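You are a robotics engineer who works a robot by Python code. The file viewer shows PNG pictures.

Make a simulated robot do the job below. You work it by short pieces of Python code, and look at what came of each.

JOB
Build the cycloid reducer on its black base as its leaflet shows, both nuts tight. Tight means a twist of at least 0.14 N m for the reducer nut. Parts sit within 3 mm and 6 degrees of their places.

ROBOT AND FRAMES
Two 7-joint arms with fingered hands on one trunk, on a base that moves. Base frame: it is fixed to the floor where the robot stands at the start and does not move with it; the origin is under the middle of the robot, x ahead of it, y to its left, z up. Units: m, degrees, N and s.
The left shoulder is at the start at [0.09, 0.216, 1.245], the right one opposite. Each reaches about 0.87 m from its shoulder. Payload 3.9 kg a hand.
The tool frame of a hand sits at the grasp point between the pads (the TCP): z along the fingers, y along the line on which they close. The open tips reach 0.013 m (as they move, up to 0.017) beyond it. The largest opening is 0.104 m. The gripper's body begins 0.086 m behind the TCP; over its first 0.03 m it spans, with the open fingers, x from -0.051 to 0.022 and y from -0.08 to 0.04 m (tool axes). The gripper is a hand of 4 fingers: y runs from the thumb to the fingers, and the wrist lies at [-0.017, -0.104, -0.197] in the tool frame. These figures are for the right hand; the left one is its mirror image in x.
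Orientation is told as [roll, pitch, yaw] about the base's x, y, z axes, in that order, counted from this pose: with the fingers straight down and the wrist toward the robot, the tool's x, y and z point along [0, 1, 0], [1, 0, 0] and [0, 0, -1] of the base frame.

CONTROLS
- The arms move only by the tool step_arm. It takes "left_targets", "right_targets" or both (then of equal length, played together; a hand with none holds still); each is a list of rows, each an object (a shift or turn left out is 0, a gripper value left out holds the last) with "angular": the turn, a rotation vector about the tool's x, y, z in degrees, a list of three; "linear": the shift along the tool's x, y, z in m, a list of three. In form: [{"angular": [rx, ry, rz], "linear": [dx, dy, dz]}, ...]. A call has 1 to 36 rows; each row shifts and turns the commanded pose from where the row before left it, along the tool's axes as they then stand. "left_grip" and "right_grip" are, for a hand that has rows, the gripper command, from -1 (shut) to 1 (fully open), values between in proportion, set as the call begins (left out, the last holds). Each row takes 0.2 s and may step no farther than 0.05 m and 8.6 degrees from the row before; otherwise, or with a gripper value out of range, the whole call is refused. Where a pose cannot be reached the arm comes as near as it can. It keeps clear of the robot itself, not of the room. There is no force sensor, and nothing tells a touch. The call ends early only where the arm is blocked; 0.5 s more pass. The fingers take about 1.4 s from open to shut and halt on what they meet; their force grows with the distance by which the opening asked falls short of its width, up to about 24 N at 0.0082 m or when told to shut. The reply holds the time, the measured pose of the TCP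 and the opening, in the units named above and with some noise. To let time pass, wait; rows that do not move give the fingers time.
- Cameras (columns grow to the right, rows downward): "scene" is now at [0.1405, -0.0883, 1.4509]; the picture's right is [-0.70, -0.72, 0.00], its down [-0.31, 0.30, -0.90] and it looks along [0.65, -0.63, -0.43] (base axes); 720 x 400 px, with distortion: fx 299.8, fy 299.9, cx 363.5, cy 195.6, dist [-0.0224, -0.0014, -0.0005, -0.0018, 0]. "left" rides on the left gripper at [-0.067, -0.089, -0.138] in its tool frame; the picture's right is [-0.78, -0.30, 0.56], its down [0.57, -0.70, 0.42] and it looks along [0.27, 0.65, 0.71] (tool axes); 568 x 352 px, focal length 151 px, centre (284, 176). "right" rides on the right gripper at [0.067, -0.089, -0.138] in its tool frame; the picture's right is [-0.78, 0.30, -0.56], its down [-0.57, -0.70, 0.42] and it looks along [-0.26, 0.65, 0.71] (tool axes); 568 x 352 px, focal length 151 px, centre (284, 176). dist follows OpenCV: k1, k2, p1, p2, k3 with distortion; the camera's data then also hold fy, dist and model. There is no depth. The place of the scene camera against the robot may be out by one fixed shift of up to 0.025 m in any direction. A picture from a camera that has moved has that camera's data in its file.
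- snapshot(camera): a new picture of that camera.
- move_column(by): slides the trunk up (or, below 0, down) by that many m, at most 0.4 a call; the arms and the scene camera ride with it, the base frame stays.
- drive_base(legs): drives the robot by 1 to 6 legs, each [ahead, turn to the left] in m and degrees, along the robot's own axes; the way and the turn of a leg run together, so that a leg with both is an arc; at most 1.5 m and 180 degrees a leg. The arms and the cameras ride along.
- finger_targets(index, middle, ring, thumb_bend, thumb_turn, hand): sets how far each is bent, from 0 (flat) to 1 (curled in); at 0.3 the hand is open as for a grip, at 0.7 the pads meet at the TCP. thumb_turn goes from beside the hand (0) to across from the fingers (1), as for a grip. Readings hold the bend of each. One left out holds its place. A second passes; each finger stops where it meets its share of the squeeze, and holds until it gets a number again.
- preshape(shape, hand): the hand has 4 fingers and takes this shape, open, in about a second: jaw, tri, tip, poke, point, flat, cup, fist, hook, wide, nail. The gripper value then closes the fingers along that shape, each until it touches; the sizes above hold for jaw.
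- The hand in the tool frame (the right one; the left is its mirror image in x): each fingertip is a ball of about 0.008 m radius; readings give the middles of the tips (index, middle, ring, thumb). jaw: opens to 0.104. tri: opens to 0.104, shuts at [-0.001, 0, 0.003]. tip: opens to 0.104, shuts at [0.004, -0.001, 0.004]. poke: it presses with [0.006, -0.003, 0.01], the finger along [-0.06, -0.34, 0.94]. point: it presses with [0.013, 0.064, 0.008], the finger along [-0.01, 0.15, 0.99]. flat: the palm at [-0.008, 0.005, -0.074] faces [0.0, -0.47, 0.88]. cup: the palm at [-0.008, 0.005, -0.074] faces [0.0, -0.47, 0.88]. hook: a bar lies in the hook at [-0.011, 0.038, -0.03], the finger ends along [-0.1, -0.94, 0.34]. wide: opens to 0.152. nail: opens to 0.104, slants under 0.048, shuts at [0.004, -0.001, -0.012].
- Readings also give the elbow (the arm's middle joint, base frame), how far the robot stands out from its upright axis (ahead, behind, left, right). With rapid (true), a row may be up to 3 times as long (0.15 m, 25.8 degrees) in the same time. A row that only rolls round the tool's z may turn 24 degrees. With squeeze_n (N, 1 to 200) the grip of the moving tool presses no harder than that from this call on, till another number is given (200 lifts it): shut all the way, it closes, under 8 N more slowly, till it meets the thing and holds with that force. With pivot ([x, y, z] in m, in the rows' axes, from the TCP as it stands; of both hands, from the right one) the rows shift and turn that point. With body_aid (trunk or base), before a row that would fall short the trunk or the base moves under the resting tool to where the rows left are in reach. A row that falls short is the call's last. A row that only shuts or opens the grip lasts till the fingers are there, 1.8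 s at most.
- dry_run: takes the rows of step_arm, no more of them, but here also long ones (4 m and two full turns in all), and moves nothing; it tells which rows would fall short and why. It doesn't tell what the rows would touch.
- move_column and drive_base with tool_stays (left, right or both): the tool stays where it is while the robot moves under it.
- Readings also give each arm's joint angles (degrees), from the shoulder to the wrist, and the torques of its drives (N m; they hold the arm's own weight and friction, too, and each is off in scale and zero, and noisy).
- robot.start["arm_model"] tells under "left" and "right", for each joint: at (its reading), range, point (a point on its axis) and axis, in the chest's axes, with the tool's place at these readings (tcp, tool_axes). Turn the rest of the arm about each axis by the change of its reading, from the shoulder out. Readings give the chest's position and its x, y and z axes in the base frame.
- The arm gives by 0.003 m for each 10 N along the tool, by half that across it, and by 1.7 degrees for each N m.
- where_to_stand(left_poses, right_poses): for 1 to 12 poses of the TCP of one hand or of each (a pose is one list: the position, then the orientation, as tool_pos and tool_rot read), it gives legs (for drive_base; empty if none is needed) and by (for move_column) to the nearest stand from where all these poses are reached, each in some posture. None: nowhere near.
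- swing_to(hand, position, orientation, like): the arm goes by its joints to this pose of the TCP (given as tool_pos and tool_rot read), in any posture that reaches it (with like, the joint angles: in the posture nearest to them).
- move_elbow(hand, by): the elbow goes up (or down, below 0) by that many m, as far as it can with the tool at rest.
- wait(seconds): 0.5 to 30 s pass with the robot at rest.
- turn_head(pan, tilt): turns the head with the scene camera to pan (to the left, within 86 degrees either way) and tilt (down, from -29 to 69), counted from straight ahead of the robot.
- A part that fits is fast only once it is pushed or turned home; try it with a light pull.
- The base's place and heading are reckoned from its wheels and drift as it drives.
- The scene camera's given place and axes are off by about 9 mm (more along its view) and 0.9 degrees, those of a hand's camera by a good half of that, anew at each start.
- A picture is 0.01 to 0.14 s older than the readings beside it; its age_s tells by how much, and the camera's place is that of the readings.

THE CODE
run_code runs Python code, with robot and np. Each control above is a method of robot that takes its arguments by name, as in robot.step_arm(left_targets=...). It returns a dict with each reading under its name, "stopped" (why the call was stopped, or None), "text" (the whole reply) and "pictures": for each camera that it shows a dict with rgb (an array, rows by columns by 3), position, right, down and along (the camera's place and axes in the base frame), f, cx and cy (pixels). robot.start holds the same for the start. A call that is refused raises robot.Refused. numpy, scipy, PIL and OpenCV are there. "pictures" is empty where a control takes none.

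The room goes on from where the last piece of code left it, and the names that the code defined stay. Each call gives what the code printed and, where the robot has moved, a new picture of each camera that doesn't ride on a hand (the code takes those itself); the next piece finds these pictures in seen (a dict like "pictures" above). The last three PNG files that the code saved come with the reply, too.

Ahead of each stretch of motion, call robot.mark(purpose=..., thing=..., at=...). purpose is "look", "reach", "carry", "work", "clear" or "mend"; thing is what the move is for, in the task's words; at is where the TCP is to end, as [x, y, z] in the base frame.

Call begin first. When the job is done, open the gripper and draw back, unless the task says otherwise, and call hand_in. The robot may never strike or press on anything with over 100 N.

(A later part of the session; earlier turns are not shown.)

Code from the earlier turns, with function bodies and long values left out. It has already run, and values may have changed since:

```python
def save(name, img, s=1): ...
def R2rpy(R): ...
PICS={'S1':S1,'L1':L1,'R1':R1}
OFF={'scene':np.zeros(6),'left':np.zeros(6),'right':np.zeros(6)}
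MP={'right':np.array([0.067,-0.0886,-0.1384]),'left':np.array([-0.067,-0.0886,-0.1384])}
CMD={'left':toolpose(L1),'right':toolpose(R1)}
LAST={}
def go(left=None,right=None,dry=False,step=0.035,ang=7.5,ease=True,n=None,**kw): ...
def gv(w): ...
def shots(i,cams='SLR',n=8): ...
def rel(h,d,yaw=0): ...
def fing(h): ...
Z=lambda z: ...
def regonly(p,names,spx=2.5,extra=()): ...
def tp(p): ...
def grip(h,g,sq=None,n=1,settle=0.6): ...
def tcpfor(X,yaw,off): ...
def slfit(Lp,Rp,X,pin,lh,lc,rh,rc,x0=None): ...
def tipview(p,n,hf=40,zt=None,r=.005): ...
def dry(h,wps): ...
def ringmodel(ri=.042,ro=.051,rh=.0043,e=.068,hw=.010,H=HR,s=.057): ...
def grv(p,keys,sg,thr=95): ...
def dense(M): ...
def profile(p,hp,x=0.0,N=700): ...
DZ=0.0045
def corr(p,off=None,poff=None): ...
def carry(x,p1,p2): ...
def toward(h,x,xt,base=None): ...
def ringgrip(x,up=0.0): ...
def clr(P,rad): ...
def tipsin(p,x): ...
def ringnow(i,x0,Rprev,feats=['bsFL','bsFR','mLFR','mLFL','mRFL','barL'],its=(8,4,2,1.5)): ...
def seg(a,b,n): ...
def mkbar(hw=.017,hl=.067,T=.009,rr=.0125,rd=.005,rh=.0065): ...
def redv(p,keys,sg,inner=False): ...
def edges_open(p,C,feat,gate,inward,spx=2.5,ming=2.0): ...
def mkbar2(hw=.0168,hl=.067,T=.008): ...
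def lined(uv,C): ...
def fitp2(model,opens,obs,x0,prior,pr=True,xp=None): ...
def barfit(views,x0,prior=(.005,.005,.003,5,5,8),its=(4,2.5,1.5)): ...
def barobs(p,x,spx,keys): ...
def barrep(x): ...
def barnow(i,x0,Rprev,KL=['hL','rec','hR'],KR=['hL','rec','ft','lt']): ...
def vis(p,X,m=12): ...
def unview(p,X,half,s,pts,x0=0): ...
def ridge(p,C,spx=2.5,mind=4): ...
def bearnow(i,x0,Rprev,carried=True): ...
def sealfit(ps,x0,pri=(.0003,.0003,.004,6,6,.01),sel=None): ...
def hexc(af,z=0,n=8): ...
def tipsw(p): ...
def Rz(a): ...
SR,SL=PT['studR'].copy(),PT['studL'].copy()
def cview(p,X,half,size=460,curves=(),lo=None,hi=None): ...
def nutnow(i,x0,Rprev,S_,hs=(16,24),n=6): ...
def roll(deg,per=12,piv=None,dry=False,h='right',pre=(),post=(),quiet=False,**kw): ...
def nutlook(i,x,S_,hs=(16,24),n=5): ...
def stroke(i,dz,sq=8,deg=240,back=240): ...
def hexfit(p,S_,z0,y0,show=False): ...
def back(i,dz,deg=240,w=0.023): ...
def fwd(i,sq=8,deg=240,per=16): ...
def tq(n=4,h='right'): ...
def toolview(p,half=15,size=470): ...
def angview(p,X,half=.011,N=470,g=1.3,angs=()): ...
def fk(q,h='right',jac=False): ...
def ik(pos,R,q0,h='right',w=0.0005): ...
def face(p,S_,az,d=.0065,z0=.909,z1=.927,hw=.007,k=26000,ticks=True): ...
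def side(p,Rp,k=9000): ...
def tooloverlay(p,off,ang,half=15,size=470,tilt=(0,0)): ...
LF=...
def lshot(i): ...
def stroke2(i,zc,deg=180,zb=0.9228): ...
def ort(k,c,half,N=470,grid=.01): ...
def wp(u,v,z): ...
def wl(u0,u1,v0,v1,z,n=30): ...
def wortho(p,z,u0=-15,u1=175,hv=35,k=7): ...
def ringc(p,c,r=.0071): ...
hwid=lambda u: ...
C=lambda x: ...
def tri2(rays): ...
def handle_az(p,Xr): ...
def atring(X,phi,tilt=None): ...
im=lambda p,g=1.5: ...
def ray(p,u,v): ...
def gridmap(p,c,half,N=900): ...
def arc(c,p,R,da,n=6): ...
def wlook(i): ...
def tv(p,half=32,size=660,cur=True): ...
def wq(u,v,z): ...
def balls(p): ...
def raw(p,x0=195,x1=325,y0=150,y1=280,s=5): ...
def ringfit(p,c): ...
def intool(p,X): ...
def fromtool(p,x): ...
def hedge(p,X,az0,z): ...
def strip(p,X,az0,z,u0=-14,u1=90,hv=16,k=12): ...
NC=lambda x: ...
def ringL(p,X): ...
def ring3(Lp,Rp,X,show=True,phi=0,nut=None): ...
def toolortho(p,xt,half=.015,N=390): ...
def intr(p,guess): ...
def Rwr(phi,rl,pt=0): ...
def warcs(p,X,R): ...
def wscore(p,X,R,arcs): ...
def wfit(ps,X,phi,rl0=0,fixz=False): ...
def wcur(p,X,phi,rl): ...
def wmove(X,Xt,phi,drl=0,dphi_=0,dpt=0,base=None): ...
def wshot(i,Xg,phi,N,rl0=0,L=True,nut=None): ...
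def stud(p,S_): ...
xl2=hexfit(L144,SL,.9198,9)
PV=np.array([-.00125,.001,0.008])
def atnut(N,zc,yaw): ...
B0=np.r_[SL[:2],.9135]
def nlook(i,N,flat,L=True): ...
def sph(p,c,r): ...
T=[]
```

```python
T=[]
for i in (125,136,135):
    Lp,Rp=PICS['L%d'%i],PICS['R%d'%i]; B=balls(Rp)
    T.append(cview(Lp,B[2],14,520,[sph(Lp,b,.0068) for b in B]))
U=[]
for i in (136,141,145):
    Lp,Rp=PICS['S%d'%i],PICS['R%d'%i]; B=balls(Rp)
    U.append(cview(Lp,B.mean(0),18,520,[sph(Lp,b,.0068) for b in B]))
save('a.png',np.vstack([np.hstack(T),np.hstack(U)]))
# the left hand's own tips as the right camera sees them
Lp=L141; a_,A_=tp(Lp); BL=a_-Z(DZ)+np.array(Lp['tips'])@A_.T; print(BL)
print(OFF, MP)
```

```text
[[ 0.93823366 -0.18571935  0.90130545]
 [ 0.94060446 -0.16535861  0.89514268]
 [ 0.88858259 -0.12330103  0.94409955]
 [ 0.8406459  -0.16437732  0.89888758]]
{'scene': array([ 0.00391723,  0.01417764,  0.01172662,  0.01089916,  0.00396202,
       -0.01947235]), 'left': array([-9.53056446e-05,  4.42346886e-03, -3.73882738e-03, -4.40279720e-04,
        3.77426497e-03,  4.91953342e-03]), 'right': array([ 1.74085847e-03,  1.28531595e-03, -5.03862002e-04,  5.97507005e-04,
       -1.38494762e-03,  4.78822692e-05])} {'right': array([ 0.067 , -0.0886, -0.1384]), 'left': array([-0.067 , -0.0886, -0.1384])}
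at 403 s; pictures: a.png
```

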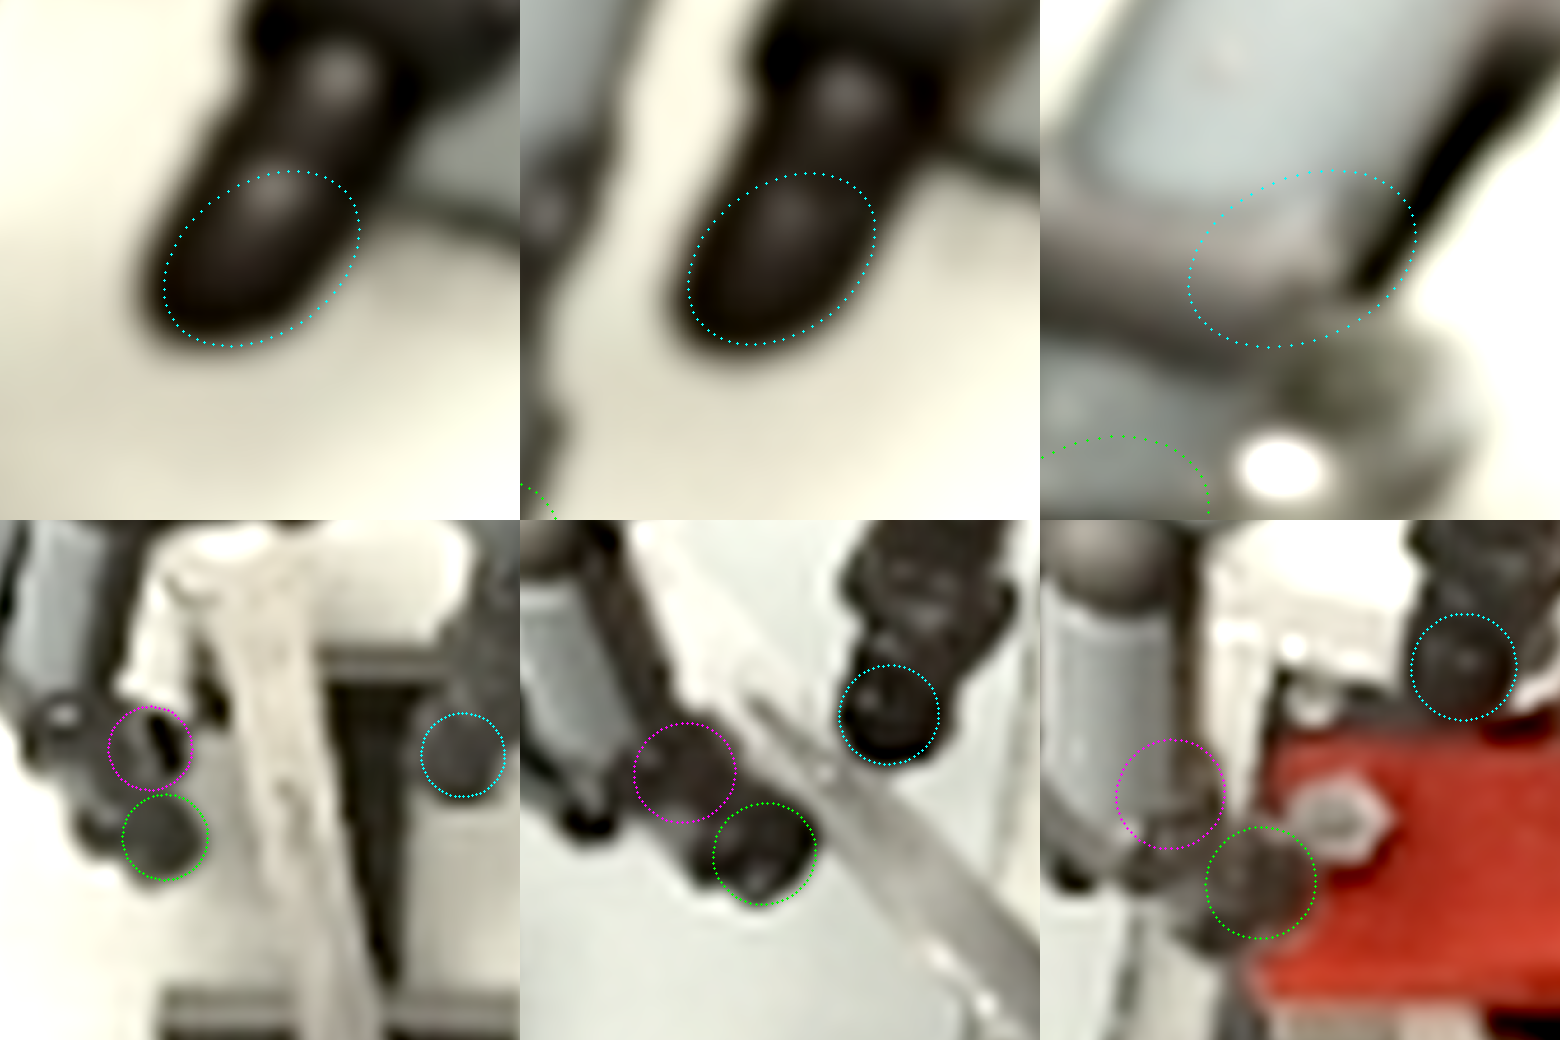

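```python
LOG=[]
def lg(tag=''):
    r=LAST; q=np.array(r['right_joint angles']); t=np.array(r['right_joint torques']); LOG.append((tag,q,t,np.array(r['right_fingertips']),np.array(r['right_tool_pos']),np.array(r['right_tool_rot']),CMD['right']))
    print(tag,'yaw',r['right_tool_rot'][2],'zerr',round((r['right_tool_pos'][2]-CMD['right'][0][2])*1000,1),'tq',t.tolist(),'tips',(np.array(r['right_fingertips'])[[0,1,3]]*1000).round(1).tolist(),'q',q[4:].tolist())
lg('shut')
go(right=[rel('right',[0,0,-.002])],n=2,quiet=True,squeeze_n=200); lg('down')
for k in range(2):
    roll(30,per=10,piv=PV,quiet=True); lg('r%d'%k)
nlook(148,SL,11-60)
```

```text
shut yaw 130.6 zerr 0.3 tq [17.29, 3.04, 10.06, 0.89, -0.57, 0.16, -0.17] tips [[7.5, 4.6, 3.7], [-10.7, 3.7, 3.0], [0.0, -5.1, 0.6]] q [113.4, -73.6, -70.2]
down yaw 130.6 zerr 2.4 tq [16.29, 3.14, 8.95, 1.2, -0.45, 0.23, -0.19] tips [[7.5, 4.6, 3.7], [-10.7, 3.7, 3.0], [-0.9, -3.5, 2.3]] q [113.2, -73.4, -70.2]
r0 yaw 101.2 zerr 2.0 tq [15.94, 3.76, 10.1, 0.51, -0.81, 0.66, -0.15] tips [[6.6, 3.1, 4.4], [-10.7, 3.7, 3.0], [-1.0, -3.4, 0.9]] q [102.1, -51.5, -36.4]
r1 yaw 71.1 zerr 4.4 tq [14.46, 3.86, 10.05, -0.05, -1.25, 0.62, -0.22] tips [[7.1, 0.2, 1.1], [-10.6, 5.8, 4.3], [-4.4, -1.5, -0.4]] q [67.7, -41.5, 16.2]
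left cam-derived [ 0.8896 -0.1702  0.9061] [-17.87  -0.04  -6.03] minus cmd mm [-1.16 -1.9   0.03] [ 0.12 -0.05 -0.03]
right cam-derived [ 0.8193 -0.3487  0.9311] [-0.24  0.14 71.08] minus cmd mm [-2.42 -0.51  1.57] [-0.21 -0.18  0.08]
L148 2 rms 0.5 [0.01 0.25 0.08] []
R148 3 rms 0.16 [ 0.26  0.33 -0.18] []
r [10.4  8.9  2.6] az [165.  15. -83.] z [11.8  8.7 13.3] pivot [-1.8  0.7 -4.3]
at 406 s; pictures: scene, a.png
```

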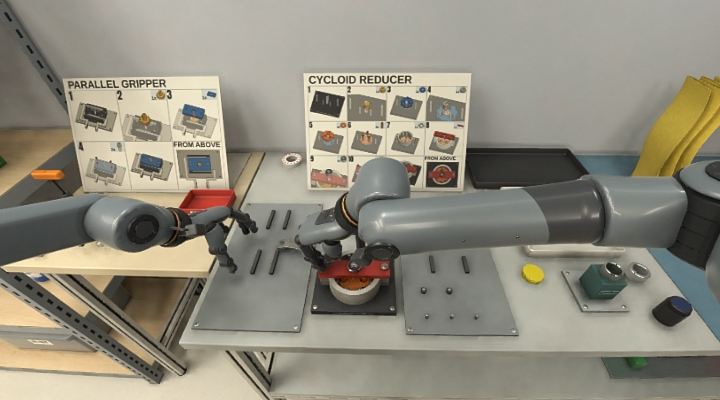

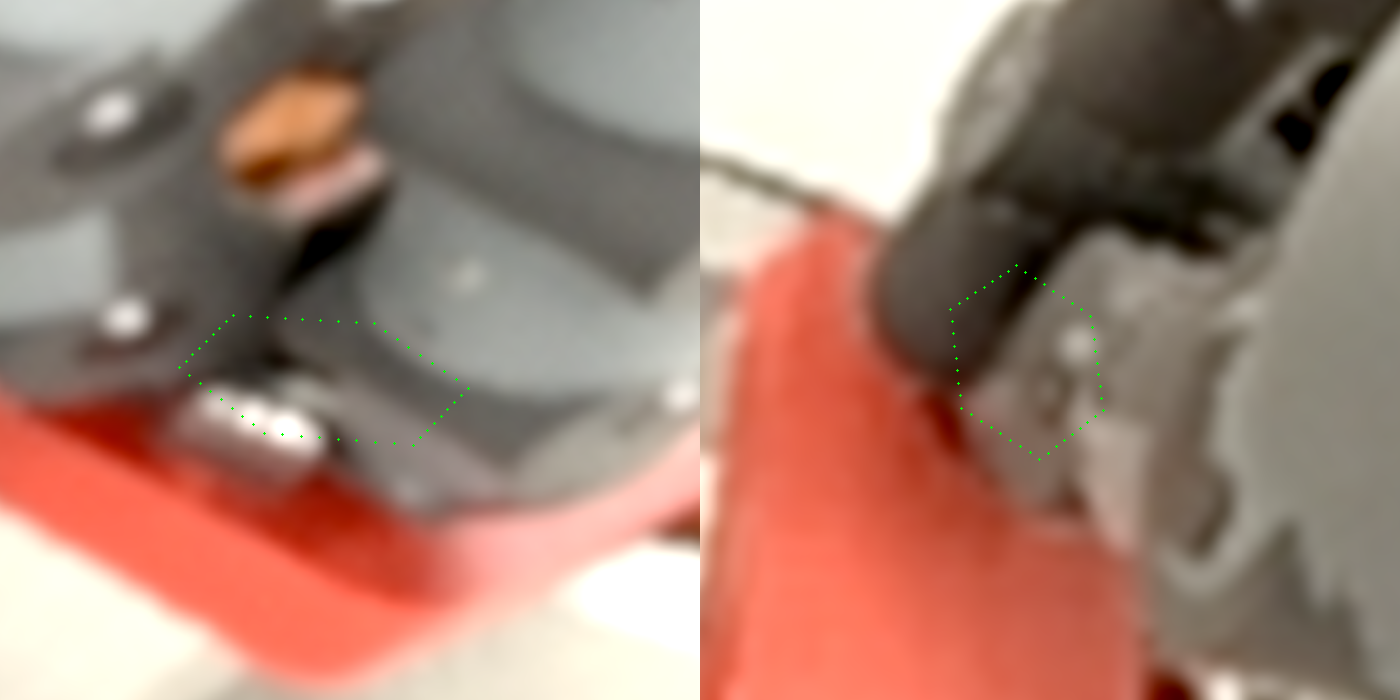

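```python
grip('right',gv(0.02),settle=0); lg('open')
nlook(149,SL,11-60)
xa=hexfit(L149,SL,.9198,-20); xb=hexfit(R149,SL,.9198,-20)
save('b.png',np.hstack([angview(L149,xa[:3],angs=[xa[5]]),angview(R149,xb[:3],angs=[xb[5]])]))
```

```text
t 407.6 stopped: None
right pos [0.823, -0.3502, 0.9334] rot [-0.2, 0.1, 70.8] err mm [ 1.3 -2.   3.9] w 0.0224 q [73.2, 46.2, -83.3, 114.2, 67.9, -41.6, 16.2]
tips [[0.0082, 0.0179, 0.004], [-0.0111, 0.0185, 0.0045], [-0.0301, -0.0074, -0.054], [0.001, -0.0223, 0.0029]] bend [0.62, 0.62, 0.95, 0.6, 1.0] tq [14.2, 2.03, 9.06, 1.16, -0.76, 0.38, -0.2]
open yaw 70.8 zerr 3.9 tq [14.2, 2.03, 9.06, 1.16, -0.76, 0.38, -0.2] tips [[8.2, 17.9, 4.0], [-11.1, 18.5, 4.5], [1.0, -22.3, 2.9]] q [67.9, -41.6, 16.2]
left cam-derived [ 0.8899 -0.1699  0.906 ] [-17.87  -0.03  -6.  ] minus cmd mm [-0.8  -1.54 -0.09] [ 0.13 -0.04  0.  ]
right cam-derived [ 0.8205 -0.3495  0.9317] [-0.26  0.21 70.92] minus cmd mm [-1.18 -1.24  2.18] [-0.29 -0.18 -0.08]
L149 2 rms 0.43 [0.04 0.24 0.05] []
R149 3 rms 0.37 [ 0.46  0.59 -0.62] []
r [19.8 20.  23.3] az [ 101.   43. -116.] z [ 9.   8.6 10.3] pivot [-0.4  0.3 -4.2]
L149 top 914.52 flats -39.0 dx -1.97 score 12
R149 top 917.97 flats -15.6 dx 0.7 score 36
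at 408 s; pictures: scene, a.png, b.png
```

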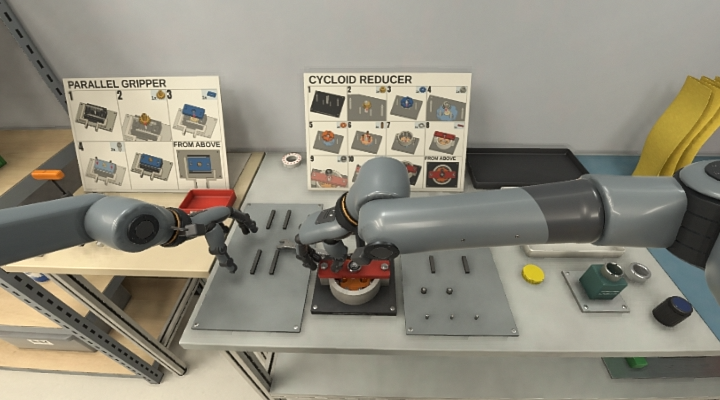

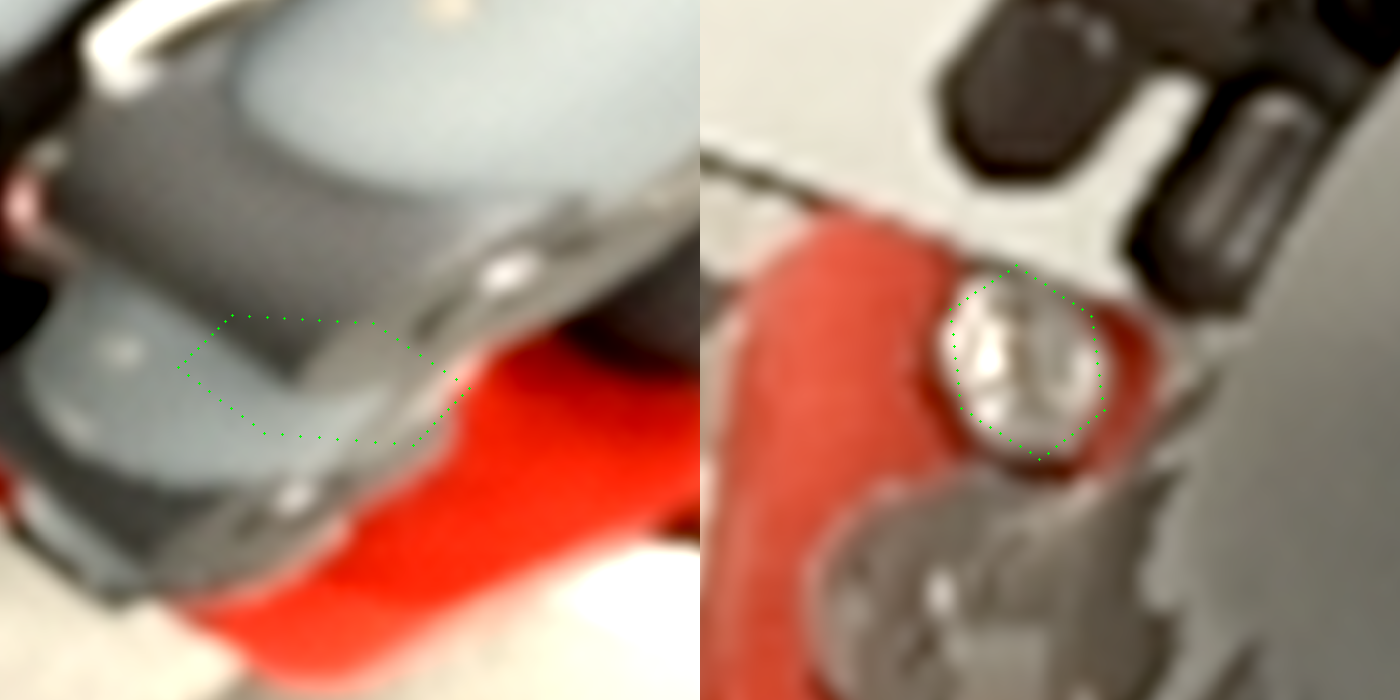

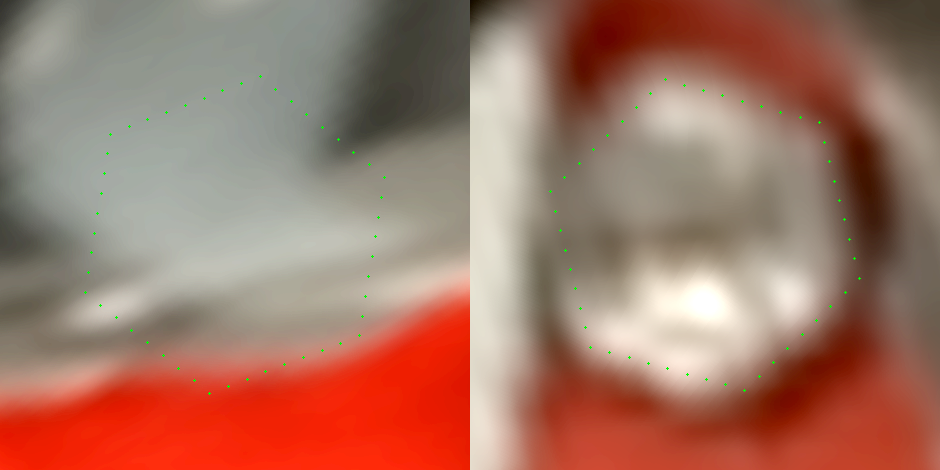

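```python
go(right=[rel('right',[0,0,.004])],n=2,quiet=True); lg('up4')
nlook(150,SL,11-60)
```

```text
up4 yaw 70.8 zerr 0.8 tq [15.33, 3.36, 10.94, 1.65, -1.06, 0.72, -0.09] tips [[8.2, 17.9, 4.0], [-11.1, 18.5, 4.5], [0.3, -19.8, 3.4]] q [68.1, -41.7, 16.2]
left cam-derived [ 0.8892 -0.1694  0.9065] [-1.788e+01  1.000e-02 -6.000e+00] minus cmd mm [-1.51 -1.06  0.44] [ 0.12  0.   -0.  ]
right cam-derived [ 0.8212 -0.3497  0.9336] [-3.500e-01 -2.000e-02  7.094e+01] minus cmd mm [-0.49 -1.45  0.05] [-0.09 -0.34 -0.06]
L150 2 rms 0.36 [ 0.98  0.33 -0.17] []
R150 3 rms 0.33 [ 0.23  0.89 -0.48] []
r [19.8 20.4 20.4] az [ 100.   42. -114.] z [11.1 10.7 11.7] pivot [ 0.1  0.4 -2.2]
at 408 s; pictures: scene, a.png
```

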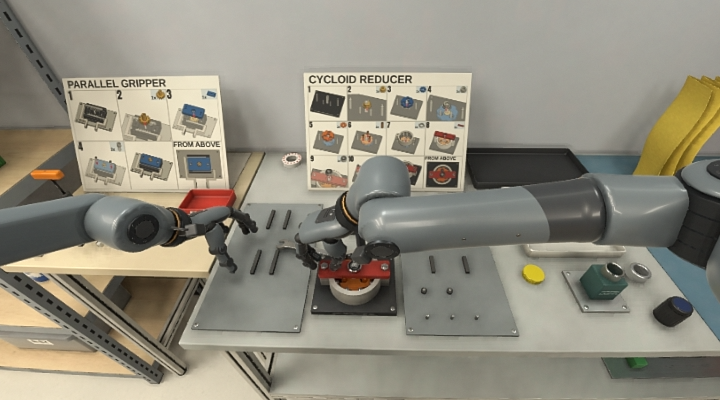

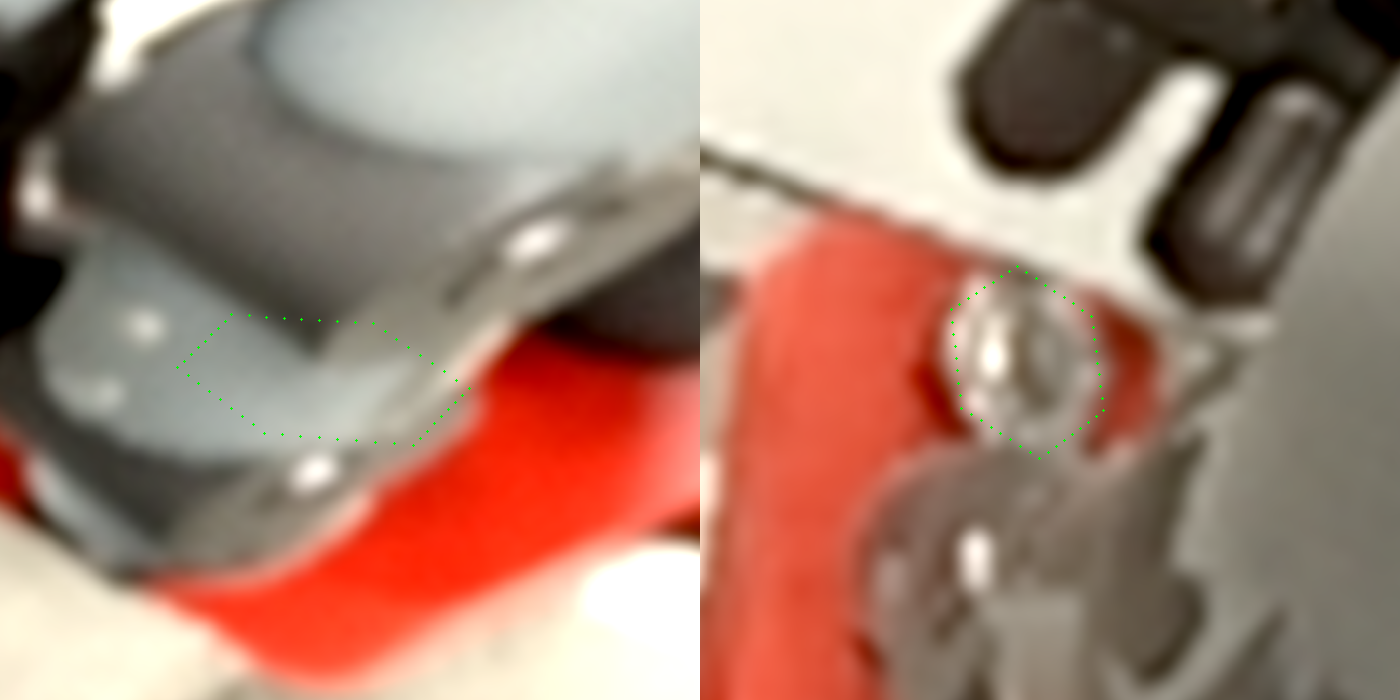

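```python
for i in range(92,125):
    p=PICS.get('R%d'%i); 
    if p is None: p=PICS.get('L%d'%i)
    if p is None: continue
    if p['cam']=='right':
        b=balls(p); t=np.array(p['tips']); print(i,'yaw',R2rpy(p['cmd'][1]).round(0),'cmd',p['cmd'][0].round(4),'tips',(t[[0,3]]*1000).round(1).tolist(),'z-bar',((b[[0,2],2]-.9135)*1000).round(1),[k for k in 'SL' if k+str(i) in PICS])
    else: print(i,'L only')
```

```text
92 yaw [   0.    0. -152.] cmd [ 0.8099 -0.4609  0.9175] tips [[9.1, 17.9, -11.8], [-0.2, -20.9, -13.0]] z-bar [12.5 13.7] ['L']
93 yaw [  0.   0. -32.] cmd [ 0.8147 -0.4674  0.9163] tips [[8.0, 8.7, -11.6], [-0.4, -14.5, -13.8]] z-bar [11.9 14.1] ['L']
94 L only
95 L only
96 L only
97 L only
98 L only
99 L only
100 L only
101 yaw [  0.   0. -32.] cmd [ 0.8147 -0.4674  0.9123] tips [[7.4, 9.0, -12.2], [-0.2, -16.1, -11.7]] z-bar [9.3 8.7] ['L']
102 yaw [   0.    0. -152.] cmd [ 0.8102 -0.4609  0.9123] tips [[9.4, 17.8, -11.7], [0.3, -19.8, -13.3]] z-bar [7.7 9.3] ['L']
103 yaw [   0.    0. -152.] cmd [ 0.8102 -0.4609  0.9123] tips [[7.4, 9.4, -11.0], [0.6, -14.8, -13.1]] z-bar [7.6 9.7] []
104 yaw [  0.   0. 158.] cmd [ 0.8131 -0.4585  0.9123] tips [[8.6, 7.5, -11.5], [1.2, -14.5, -13.2]] z-bar [ 8.8 10.5] ['L']
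105 yaw [  0.   0. 158.] cmd [ 0.8131 -0.4585  0.9123] tips [[8.6, 19.0, -12.3], [1.1, -25.8, -13.5]] z-bar [8.5 9.8] []
106 yaw [ 0.  0. 68.] cmd [ 0.8187 -0.4617  0.9123] tips [[7.6, 6.6, -12.3], [-3.4, -13.9, -14.2]] z-bar [ 9.  10.8] ['L']
107 L only
108 yaw [  0.   0. 124.] cmd [ 0.7409 -0.6532  0.879 ] tips [[9.6, 18.0, -11.4], [0.2, -20.7, -13.1]] z-bar [-28.1 -26.5] []
109 yaw [  0.   0. 124.] cmd [ 0.7407 -0.6504  0.8595] tips [[8.8, 17.8, -12.3], [0.2, -20.7, -13.1]] z-bar [-44.4 -43.7] []
110 yaw [  0.   0. 124.] cmd [ 0.7407 -0.6504  0.8595] tips [[6.8, 10.0, -13.1], [0.5, -16.1, -14.3]] z-bar [-45.  -43.8] []
111 yaw [  0.   0. 124.] cmd [ 0.7407 -0.6504  0.8895] tips [[7.8, 9.3, -11.4], [0.5, -16.1, -14.3]] z-bar [-17.4 -14.5] []
112 yaw [  0.   0. 178.] cmd [ 0.8211 -0.3449  0.9291] tips [[8.1, 8.9, -11.8], [0.1, -14.8, -13.2]] z-bar [20.1 21.5] ['L']
113 yaw [  0.   0. 178.] cmd [ 0.8206 -0.3438  0.9251] tips [[8.1, 8.9, -11.8], [0.1, -14.8, -13.2]] z-bar [17.7 19.1] []
114 yaw [  0.   0. 178.] cmd [ 0.8208 -0.3439  0.9214] tips [[8.1, 8.9, -11.8], [-0.6, -13.9, -13.2]] z-bar [16.  17.5] []
115 yaw [ 0.  0. -2.] cmd [ 0.8259 -0.3525  0.9214] tips [[8.1, 8.9, -11.8], [-0.7, -13.9, -14.5]] z-bar [15.9 18.5] ['L']
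116 L only
117 L only
118 L only
119 L only
120 L only
121 L only
122 L only
123 yaw [ 0.  0. -2.] cmd [ 0.8259 -0.3525  0.9158] tips [[9.7, 19.0, -11.8], [1.0, -20.8, -13.1]] z-bar [8.  9.2] ['L']
124 yaw [ 0.  0. -2.] cmd [ 0.8259 -0.3525  0.9156] tips [[8.9, 17.4, -11.7], [0.5, -21.3, -14.4]] z-bar [ 8.3 10.9] ['L']
at 408 s; pictures: none, as the robot has not moved
```

```python
def bov(p,Rp,half,size=520,X=None):
    B=balls(Rp)[[0,2]]; return cview(p,B.mean(0) if X is None else X,half,size,[sph(p,b,.0068) for b in B])
save('a.png',np.vstack([np.hstack([bov(L115,R115,45),bov(L123,R123,45),bov(L112,R112,45)]),np.hstack([bov(R115,R115,36),bov(R111,R111,36),bov(R109,R109,36)])]))
save('b.png',np.hstack([im(L115,1.5)[:240,300:],im(L123,1.5)[:240,300:]]),2.9)
```

```text
at 408 s; pictures: a.png, b.png
```

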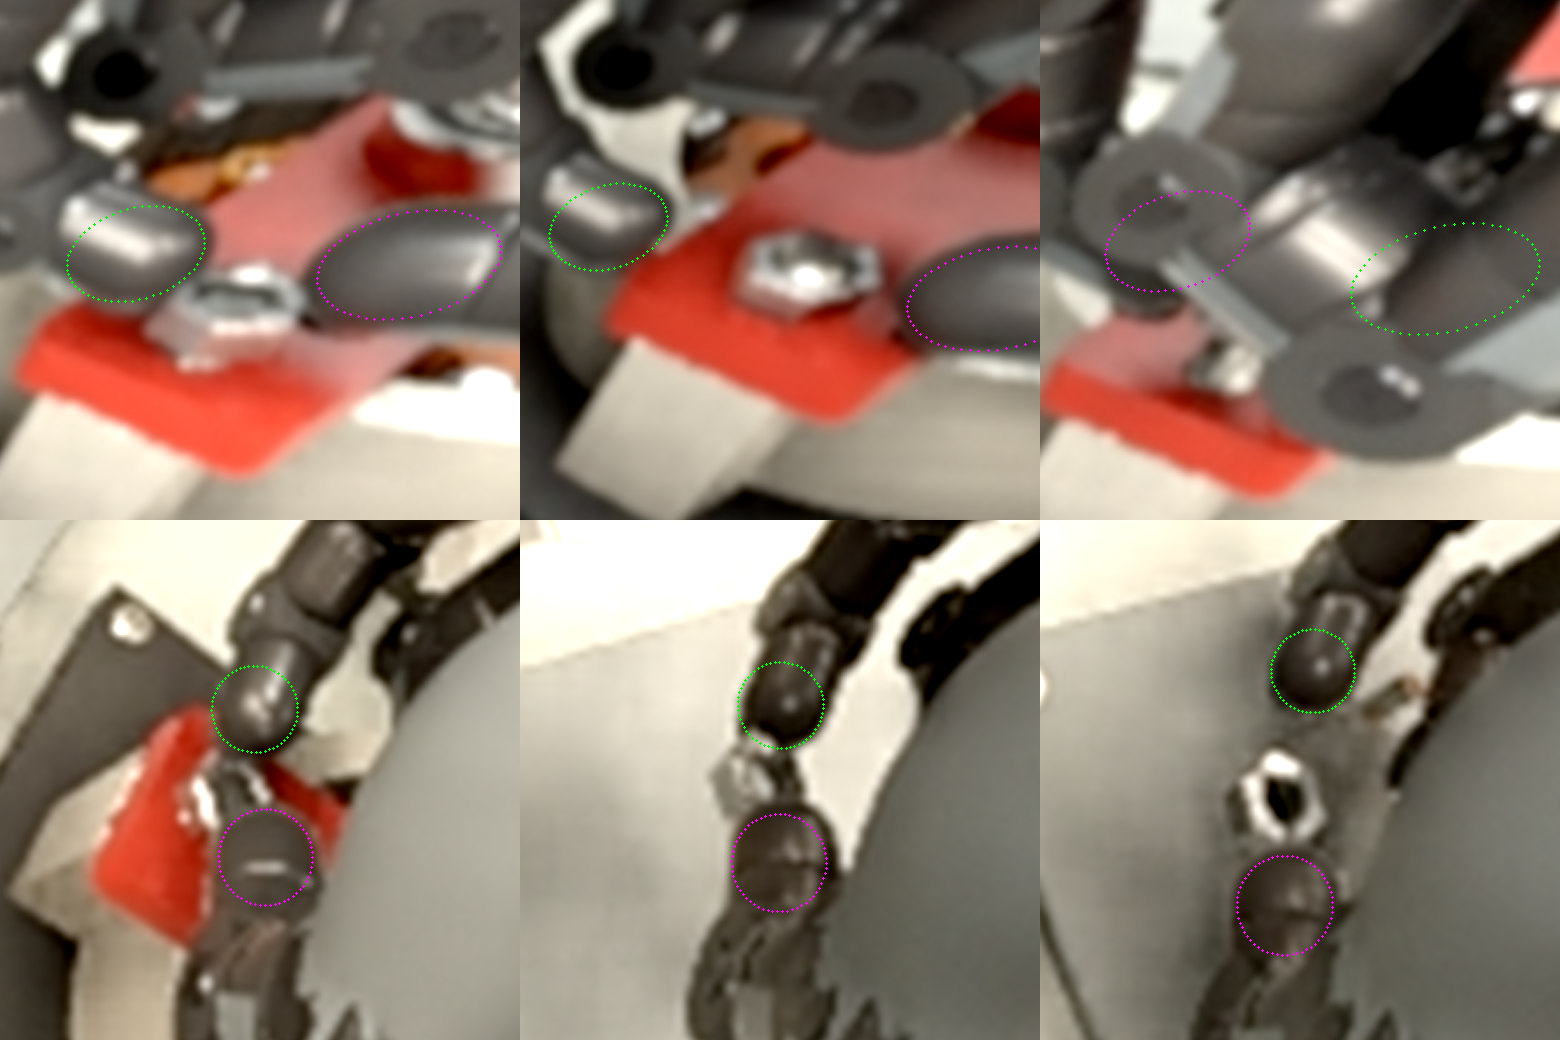

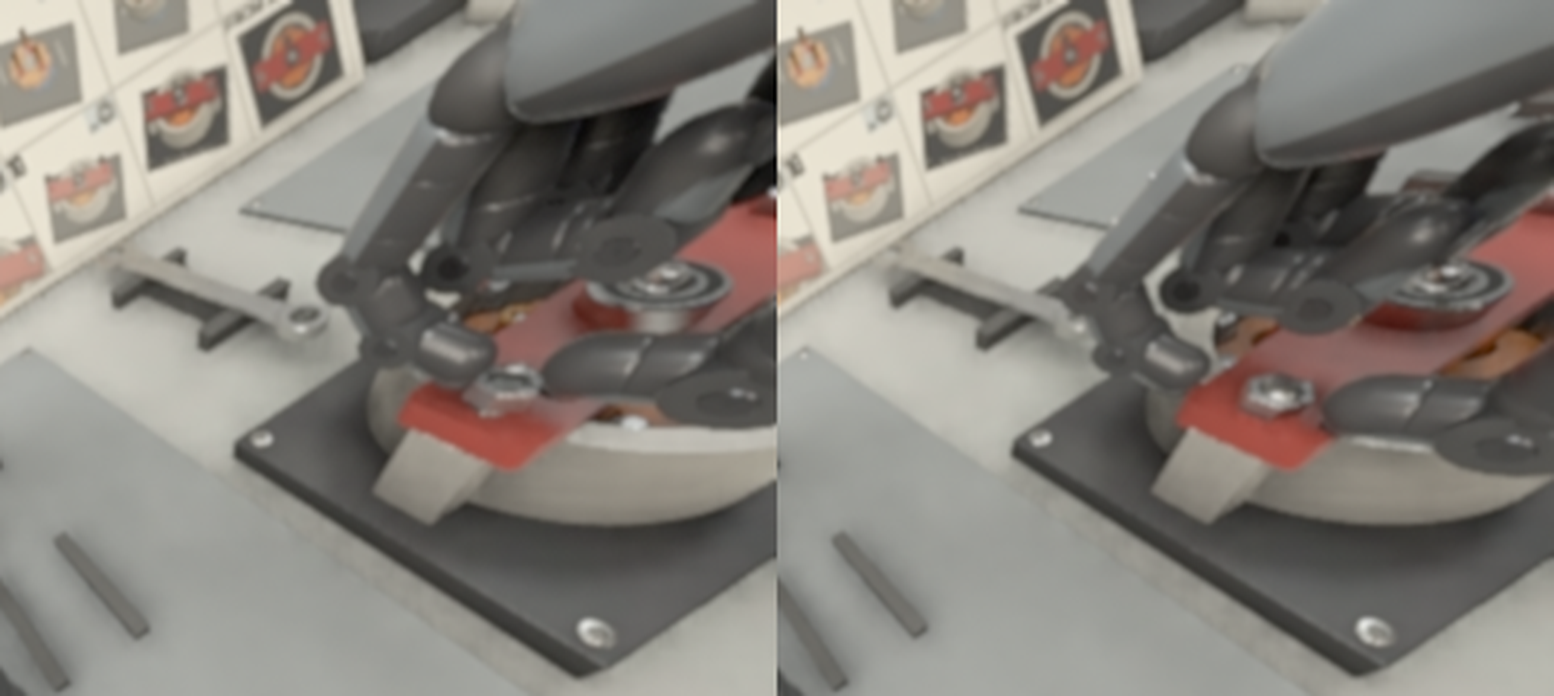

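```python
PV=np.array([-.0015,.0024,0.008])
d=SL-fromtool(R150,PV); d[2]=-.0013; print(d)
go(right=[rel('right',d)],n=3,quiet=True,right_grip=gv(0.001)); 
r=robot.wait(seconds=0.5); LAST.update(r); lg('touch')
nlook(151,SL,11-60)
```

```text
[-0.00075525 -0.00169155 -0.0013    ]
touch yaw 71.0 zerr 4.9 tq [13.48, 3.54, 8.27, 1.38, -0.43, -0.25, -0.17] tips [[6.8, 4.1, 3.8], [-10.8, 8.5, 4.4], [-0.2, -4.2, 0.8]] q [67.8, -41.5, 16.3]
left cam-derived [ 0.8891 -0.1689  0.9063] [-17.9    0.    -5.99] minus cmd mm [-1.6  -0.6   0.25] [ 0.1  -0.01  0.01]
right cam-derived [ 0.8206 -0.3485  0.9351] [-0.37 -0.21 71.06] minus cmd mm [-0.28  1.36  2.87] [ 0.08 -0.42  0.06]
L151 2 rms 0.3 [ 0.96  0.36 -0.19] []
R151 3 rms 0.27 [ 0.1   0.06 -0.48] []
r [ 9.5 11.8  5.1] az [ 139.   23. -130.] z [12.8 12.3 15.8] pivot [ 0.1  1.9 -0.7]
at 411 s; pictures: scene, a.png
```

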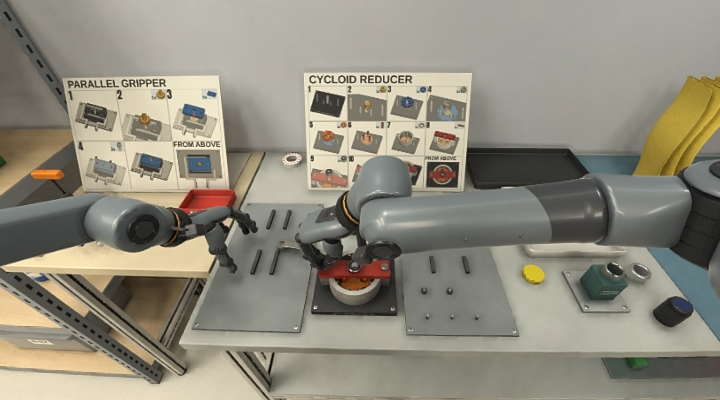

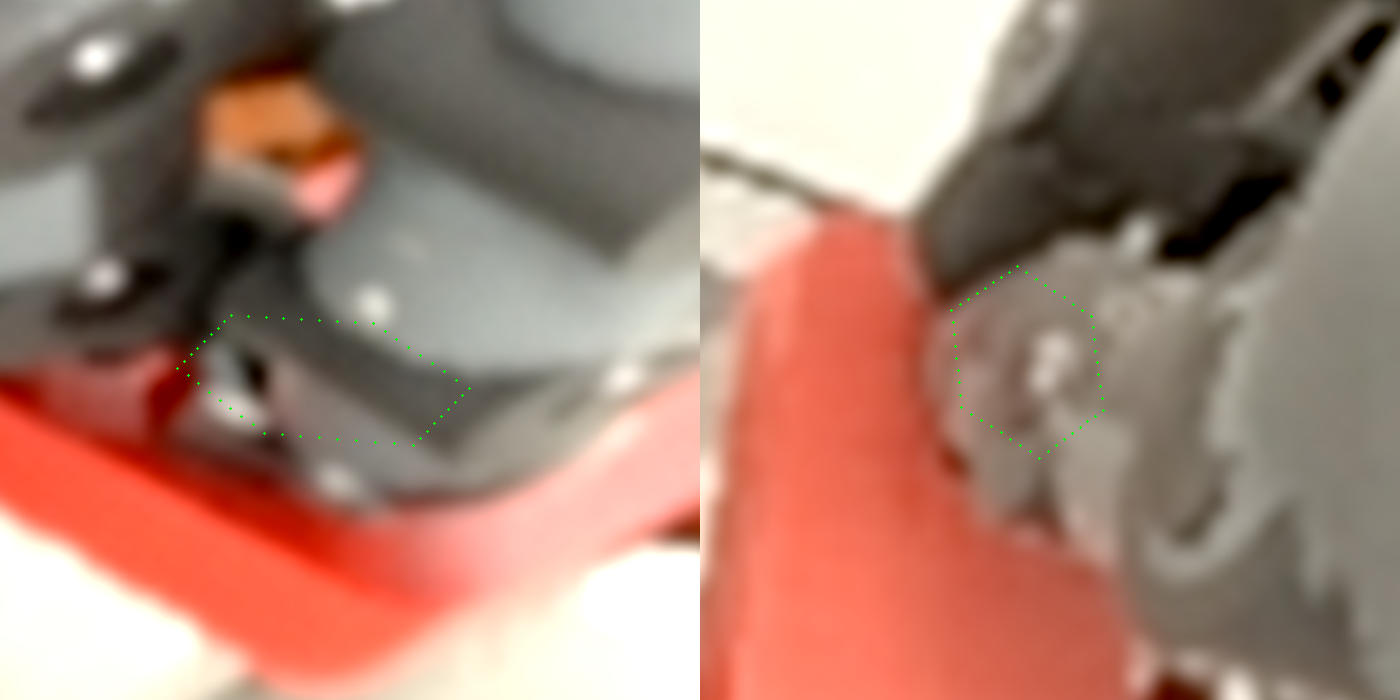

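```python
PV=np.array([-.0015,.0017,0.008])
grip('right',gv(0.0045),settle=0); lg('set')
nlook(152,SL,11-60)
```

```text
t 412.7 stopped: None
right pos [0.8216, -0.3503, 0.9332] rot [-0.2, 0.0, 70.9] err mm [ 0.7 -0.4  1. ] w 0.0033 q [73.1, 46.7, -83.1, 114.8, 67.7, -41.5, 16.3]
tips [[0.0084, 0.0103, 0.0043], [-0.0108, 0.0098, 0.0041], [-0.0302, -0.0062, -0.0539], [-0.0003, -0.0119, 0.0028]] bend [0.68, 0.68, 0.95, 0.69, 1.0] tq [14.69, 2.44, 9.73, 1.21, -0.81, 0.32, -0.14]
set yaw 70.9 zerr 1.0 tq [14.69, 2.44, 9.73, 1.21, -0.81, 0.32, -0.14] tips [[8.4, 10.3, 4.3], [-10.8, 9.8, 4.1], [-0.3, -11.9, 2.8]] q [67.7, -41.5, 16.3]
left cam-derived [ 0.889  -0.1692  0.9064] [-17.87   0.    -5.99] minus cmd mm [-1.68 -0.83  0.37] [ 0.12 -0.01  0.01]
right cam-derived [ 0.8199 -0.3502  0.9319] [-1.900e-01  4.000e-02  7.103e+01] minus cmd mm [-1.06 -0.32 -0.34] [-0.1  -0.16  0.03]
L152 2 rms 0.39 [ 1.    0.29 -0.12] []
R152 3 rms 0.18 [ 0.41  0.41 -0.22] []
r [13.4 11.7 14. ] az [ 122.   23. -116.] z [ 9.3  9.6 10.9] pivot [-0.6 -0.1 -3.6]
at 413 s; pictures: scene, a.png
```

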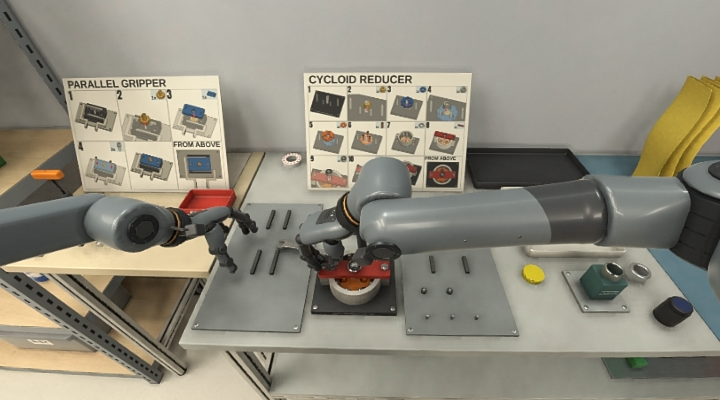

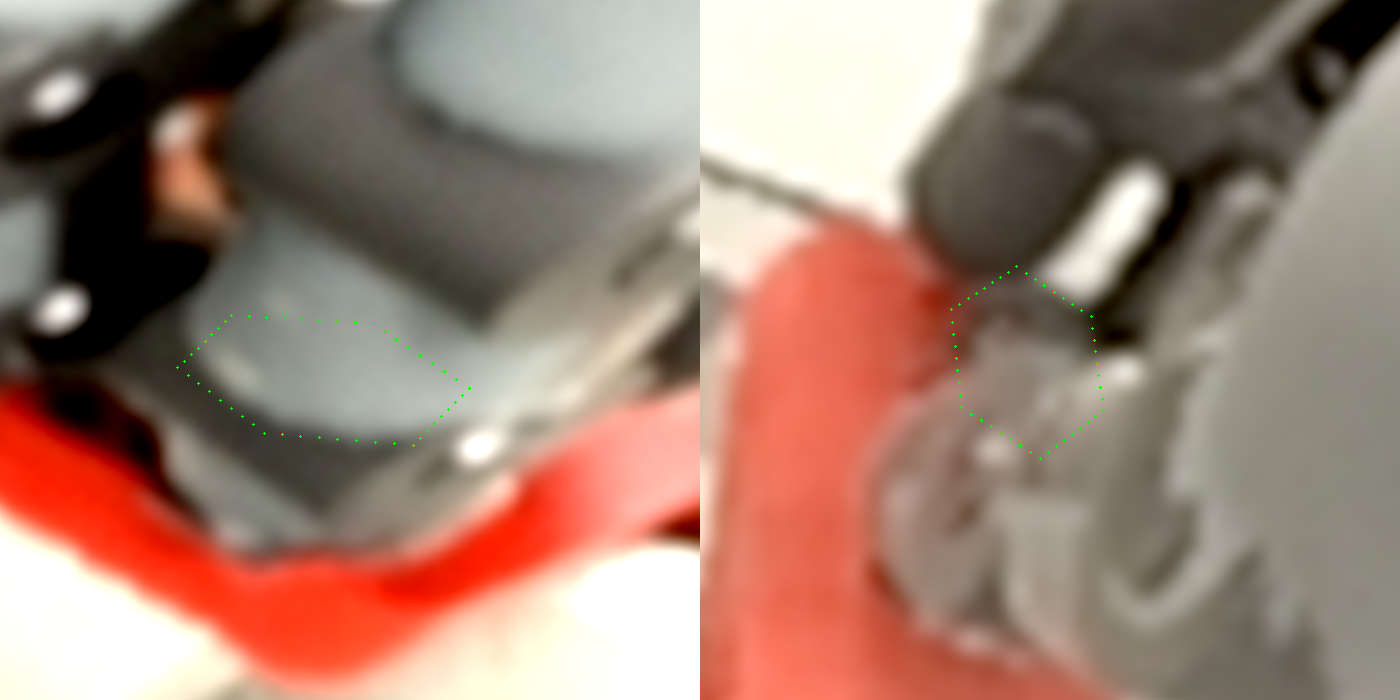

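```python
d=.0012*np.array([np.cos(np.radians(23)),np.sin(np.radians(23)),0])
PV=intool(R152,SL-d); PV[2]=.008; print(PV)
go(right=[rel('right',d)],n=2,quiet=True,right_grip=gv(0.0025)); r=robot.wait(seconds=0.5); LAST.update(r); lg('set')
t=np.array(LAST['right_fingertips']); gap=(t[0,1]+t[1,1])/2-t[3,1]; print(gap)
if gap>.017:
    for k in range(3):
        roll(40,per=13.5,piv=PV,quiet=True); lg('r%d'%k)
nlook(153,SL,11-60)
```

```text
[-0.00116455  0.00116116  0.008     ]
set yaw 70.9 zerr -0.7 tq [14.44, 2.78, 9.71, 1.28, -0.77, 0.25, -0.16] tips [[6.7, 7.1, 3.0], [-11.2, 9.4, 2.7], [-0.3, -5.7, 1.8]] q [67.6, -41.5, 16.3]
0.01395
left cam-derived [ 0.8891 -0.1692  0.9064] [-17.89   0.    -6.  ] minus cmd mm [-1.58 -0.88  0.36] [ 0.11 -0.01 -0.  ]
right cam-derived [ 0.8202 -0.35    0.9314] [-0.24  0.12 71.01] minus cmd mm [-1.8  -0.55 -0.81] [-0.19 -0.19  0.01]
L153 2 rms 0.29 [ 0.94  0.35 -0.19] []
R153 3 rms 0.24 [ 0.24  0.6  -0.4 ] []
r [10.4 12.1  7.4] az [ 128.   22. -123.] z [10.  10.3 11.2] pivot [-0.9 -0.  -4.2]
at 414 s; pictures: scene, a.png
```

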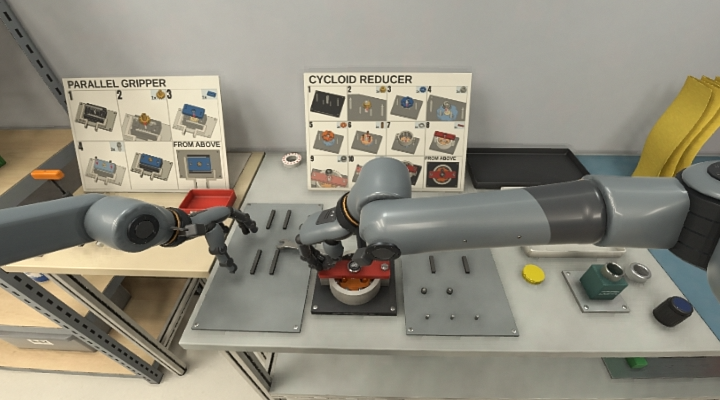

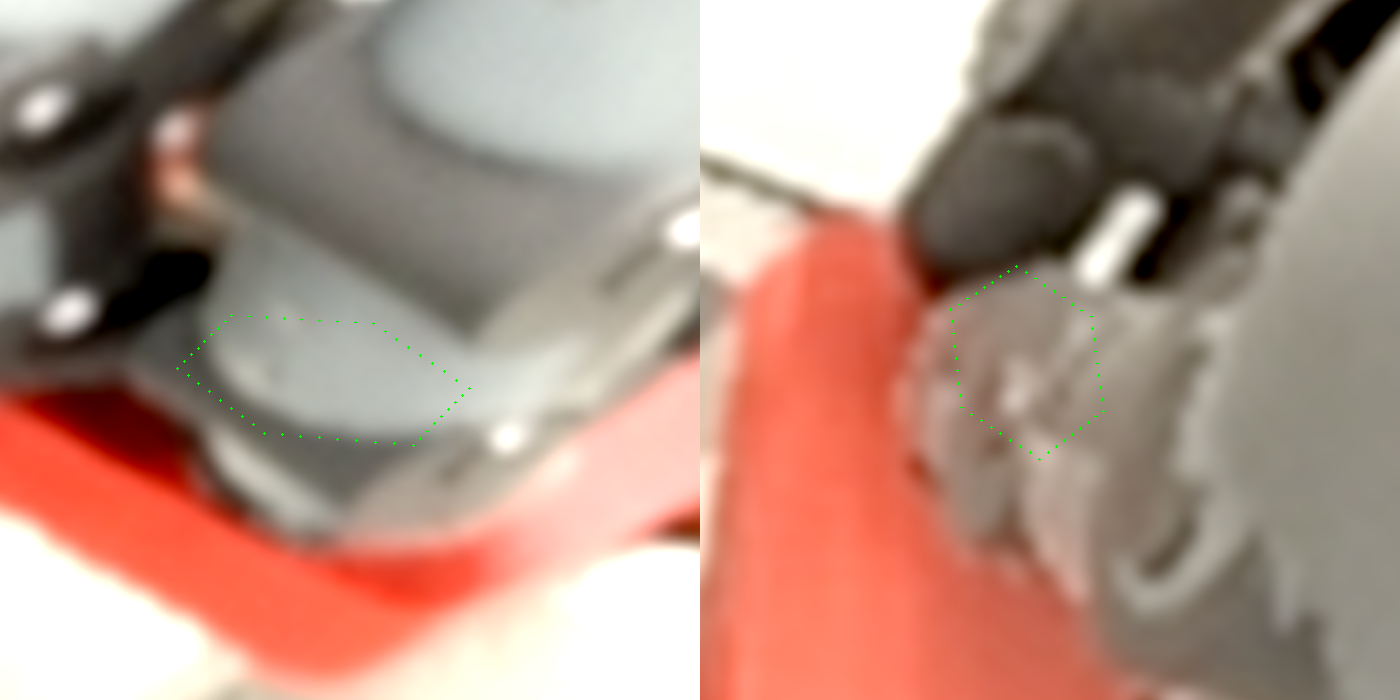

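```python
PV=intool(R153,SL); PV[2]=.008; print(PV)
for k in range(3):
    roll(40,per=13.5,piv=PV,quiet=True); lg('r%d'%k)
    t=np.array(LAST['right_fingertips'])
    if t[3,0]<-.0035: break
nlook(154,SL,11-60)
```

```text
[-0.00204223  0.0014769   0.008     ]
r0 yaw 31.1 zerr 2.2 tq [12.83, 1.66, 8.53, 2.85, -0.85, 0.06, -0.1] tips [[6.4, 8.2, 4.2], [-11.2, 9.4, 2.7], [0.4, -6.5, 0.7]] q [33.5, -65.6, 68.4]
r1 yaw -8.9 zerr 2.8 tq [12.87, -0.67, 7.97, 2.64, -0.69, 0.07, -0.14] tips [[6.4, 8.2, 4.2], [-11.2, 9.4, 2.7], [-1.3, -7.4, 2.2]] q [28.9, -96.6, 102.9]
r2 yaw -49.1 zerr 2.1 tq [12.25, -0.34, 7.97, 1.54, -0.52, 0.12, -0.12] tips [[8.2, 9.0, 4.3], [-10.1, 9.1, 4.6], [-1.4, -7.0, 0.7]] q [47.4, -116.0, 139.3]
left cam-derived [ 0.8905 -0.1691  0.9063] [-17.9   -0.12  -6.03] minus cmd mm [-0.25 -0.8   0.25] [ 0.09 -0.13 -0.03]
right cam-derived [ 0.8245 -0.346   0.9325] [ -0.12  -0.09 -49.27] minus cmd mm [-0.56  0.24  0.28] [-0.15  0.04 -0.27]
L154 2 rms 0.38 [-0.39 -0.03  0.28] []
R154 4 rms 0.93 [-0.02 -0.53 -0.02] [('bsBL', [2.0, 1.5])]
r [13.6 11.5  7.6] az [  2. -91. 123.] z [10.2 10.  13.8] pivot [ 0.9 -0.5 -2.7]
at 418 s; pictures: scene, a.png
```

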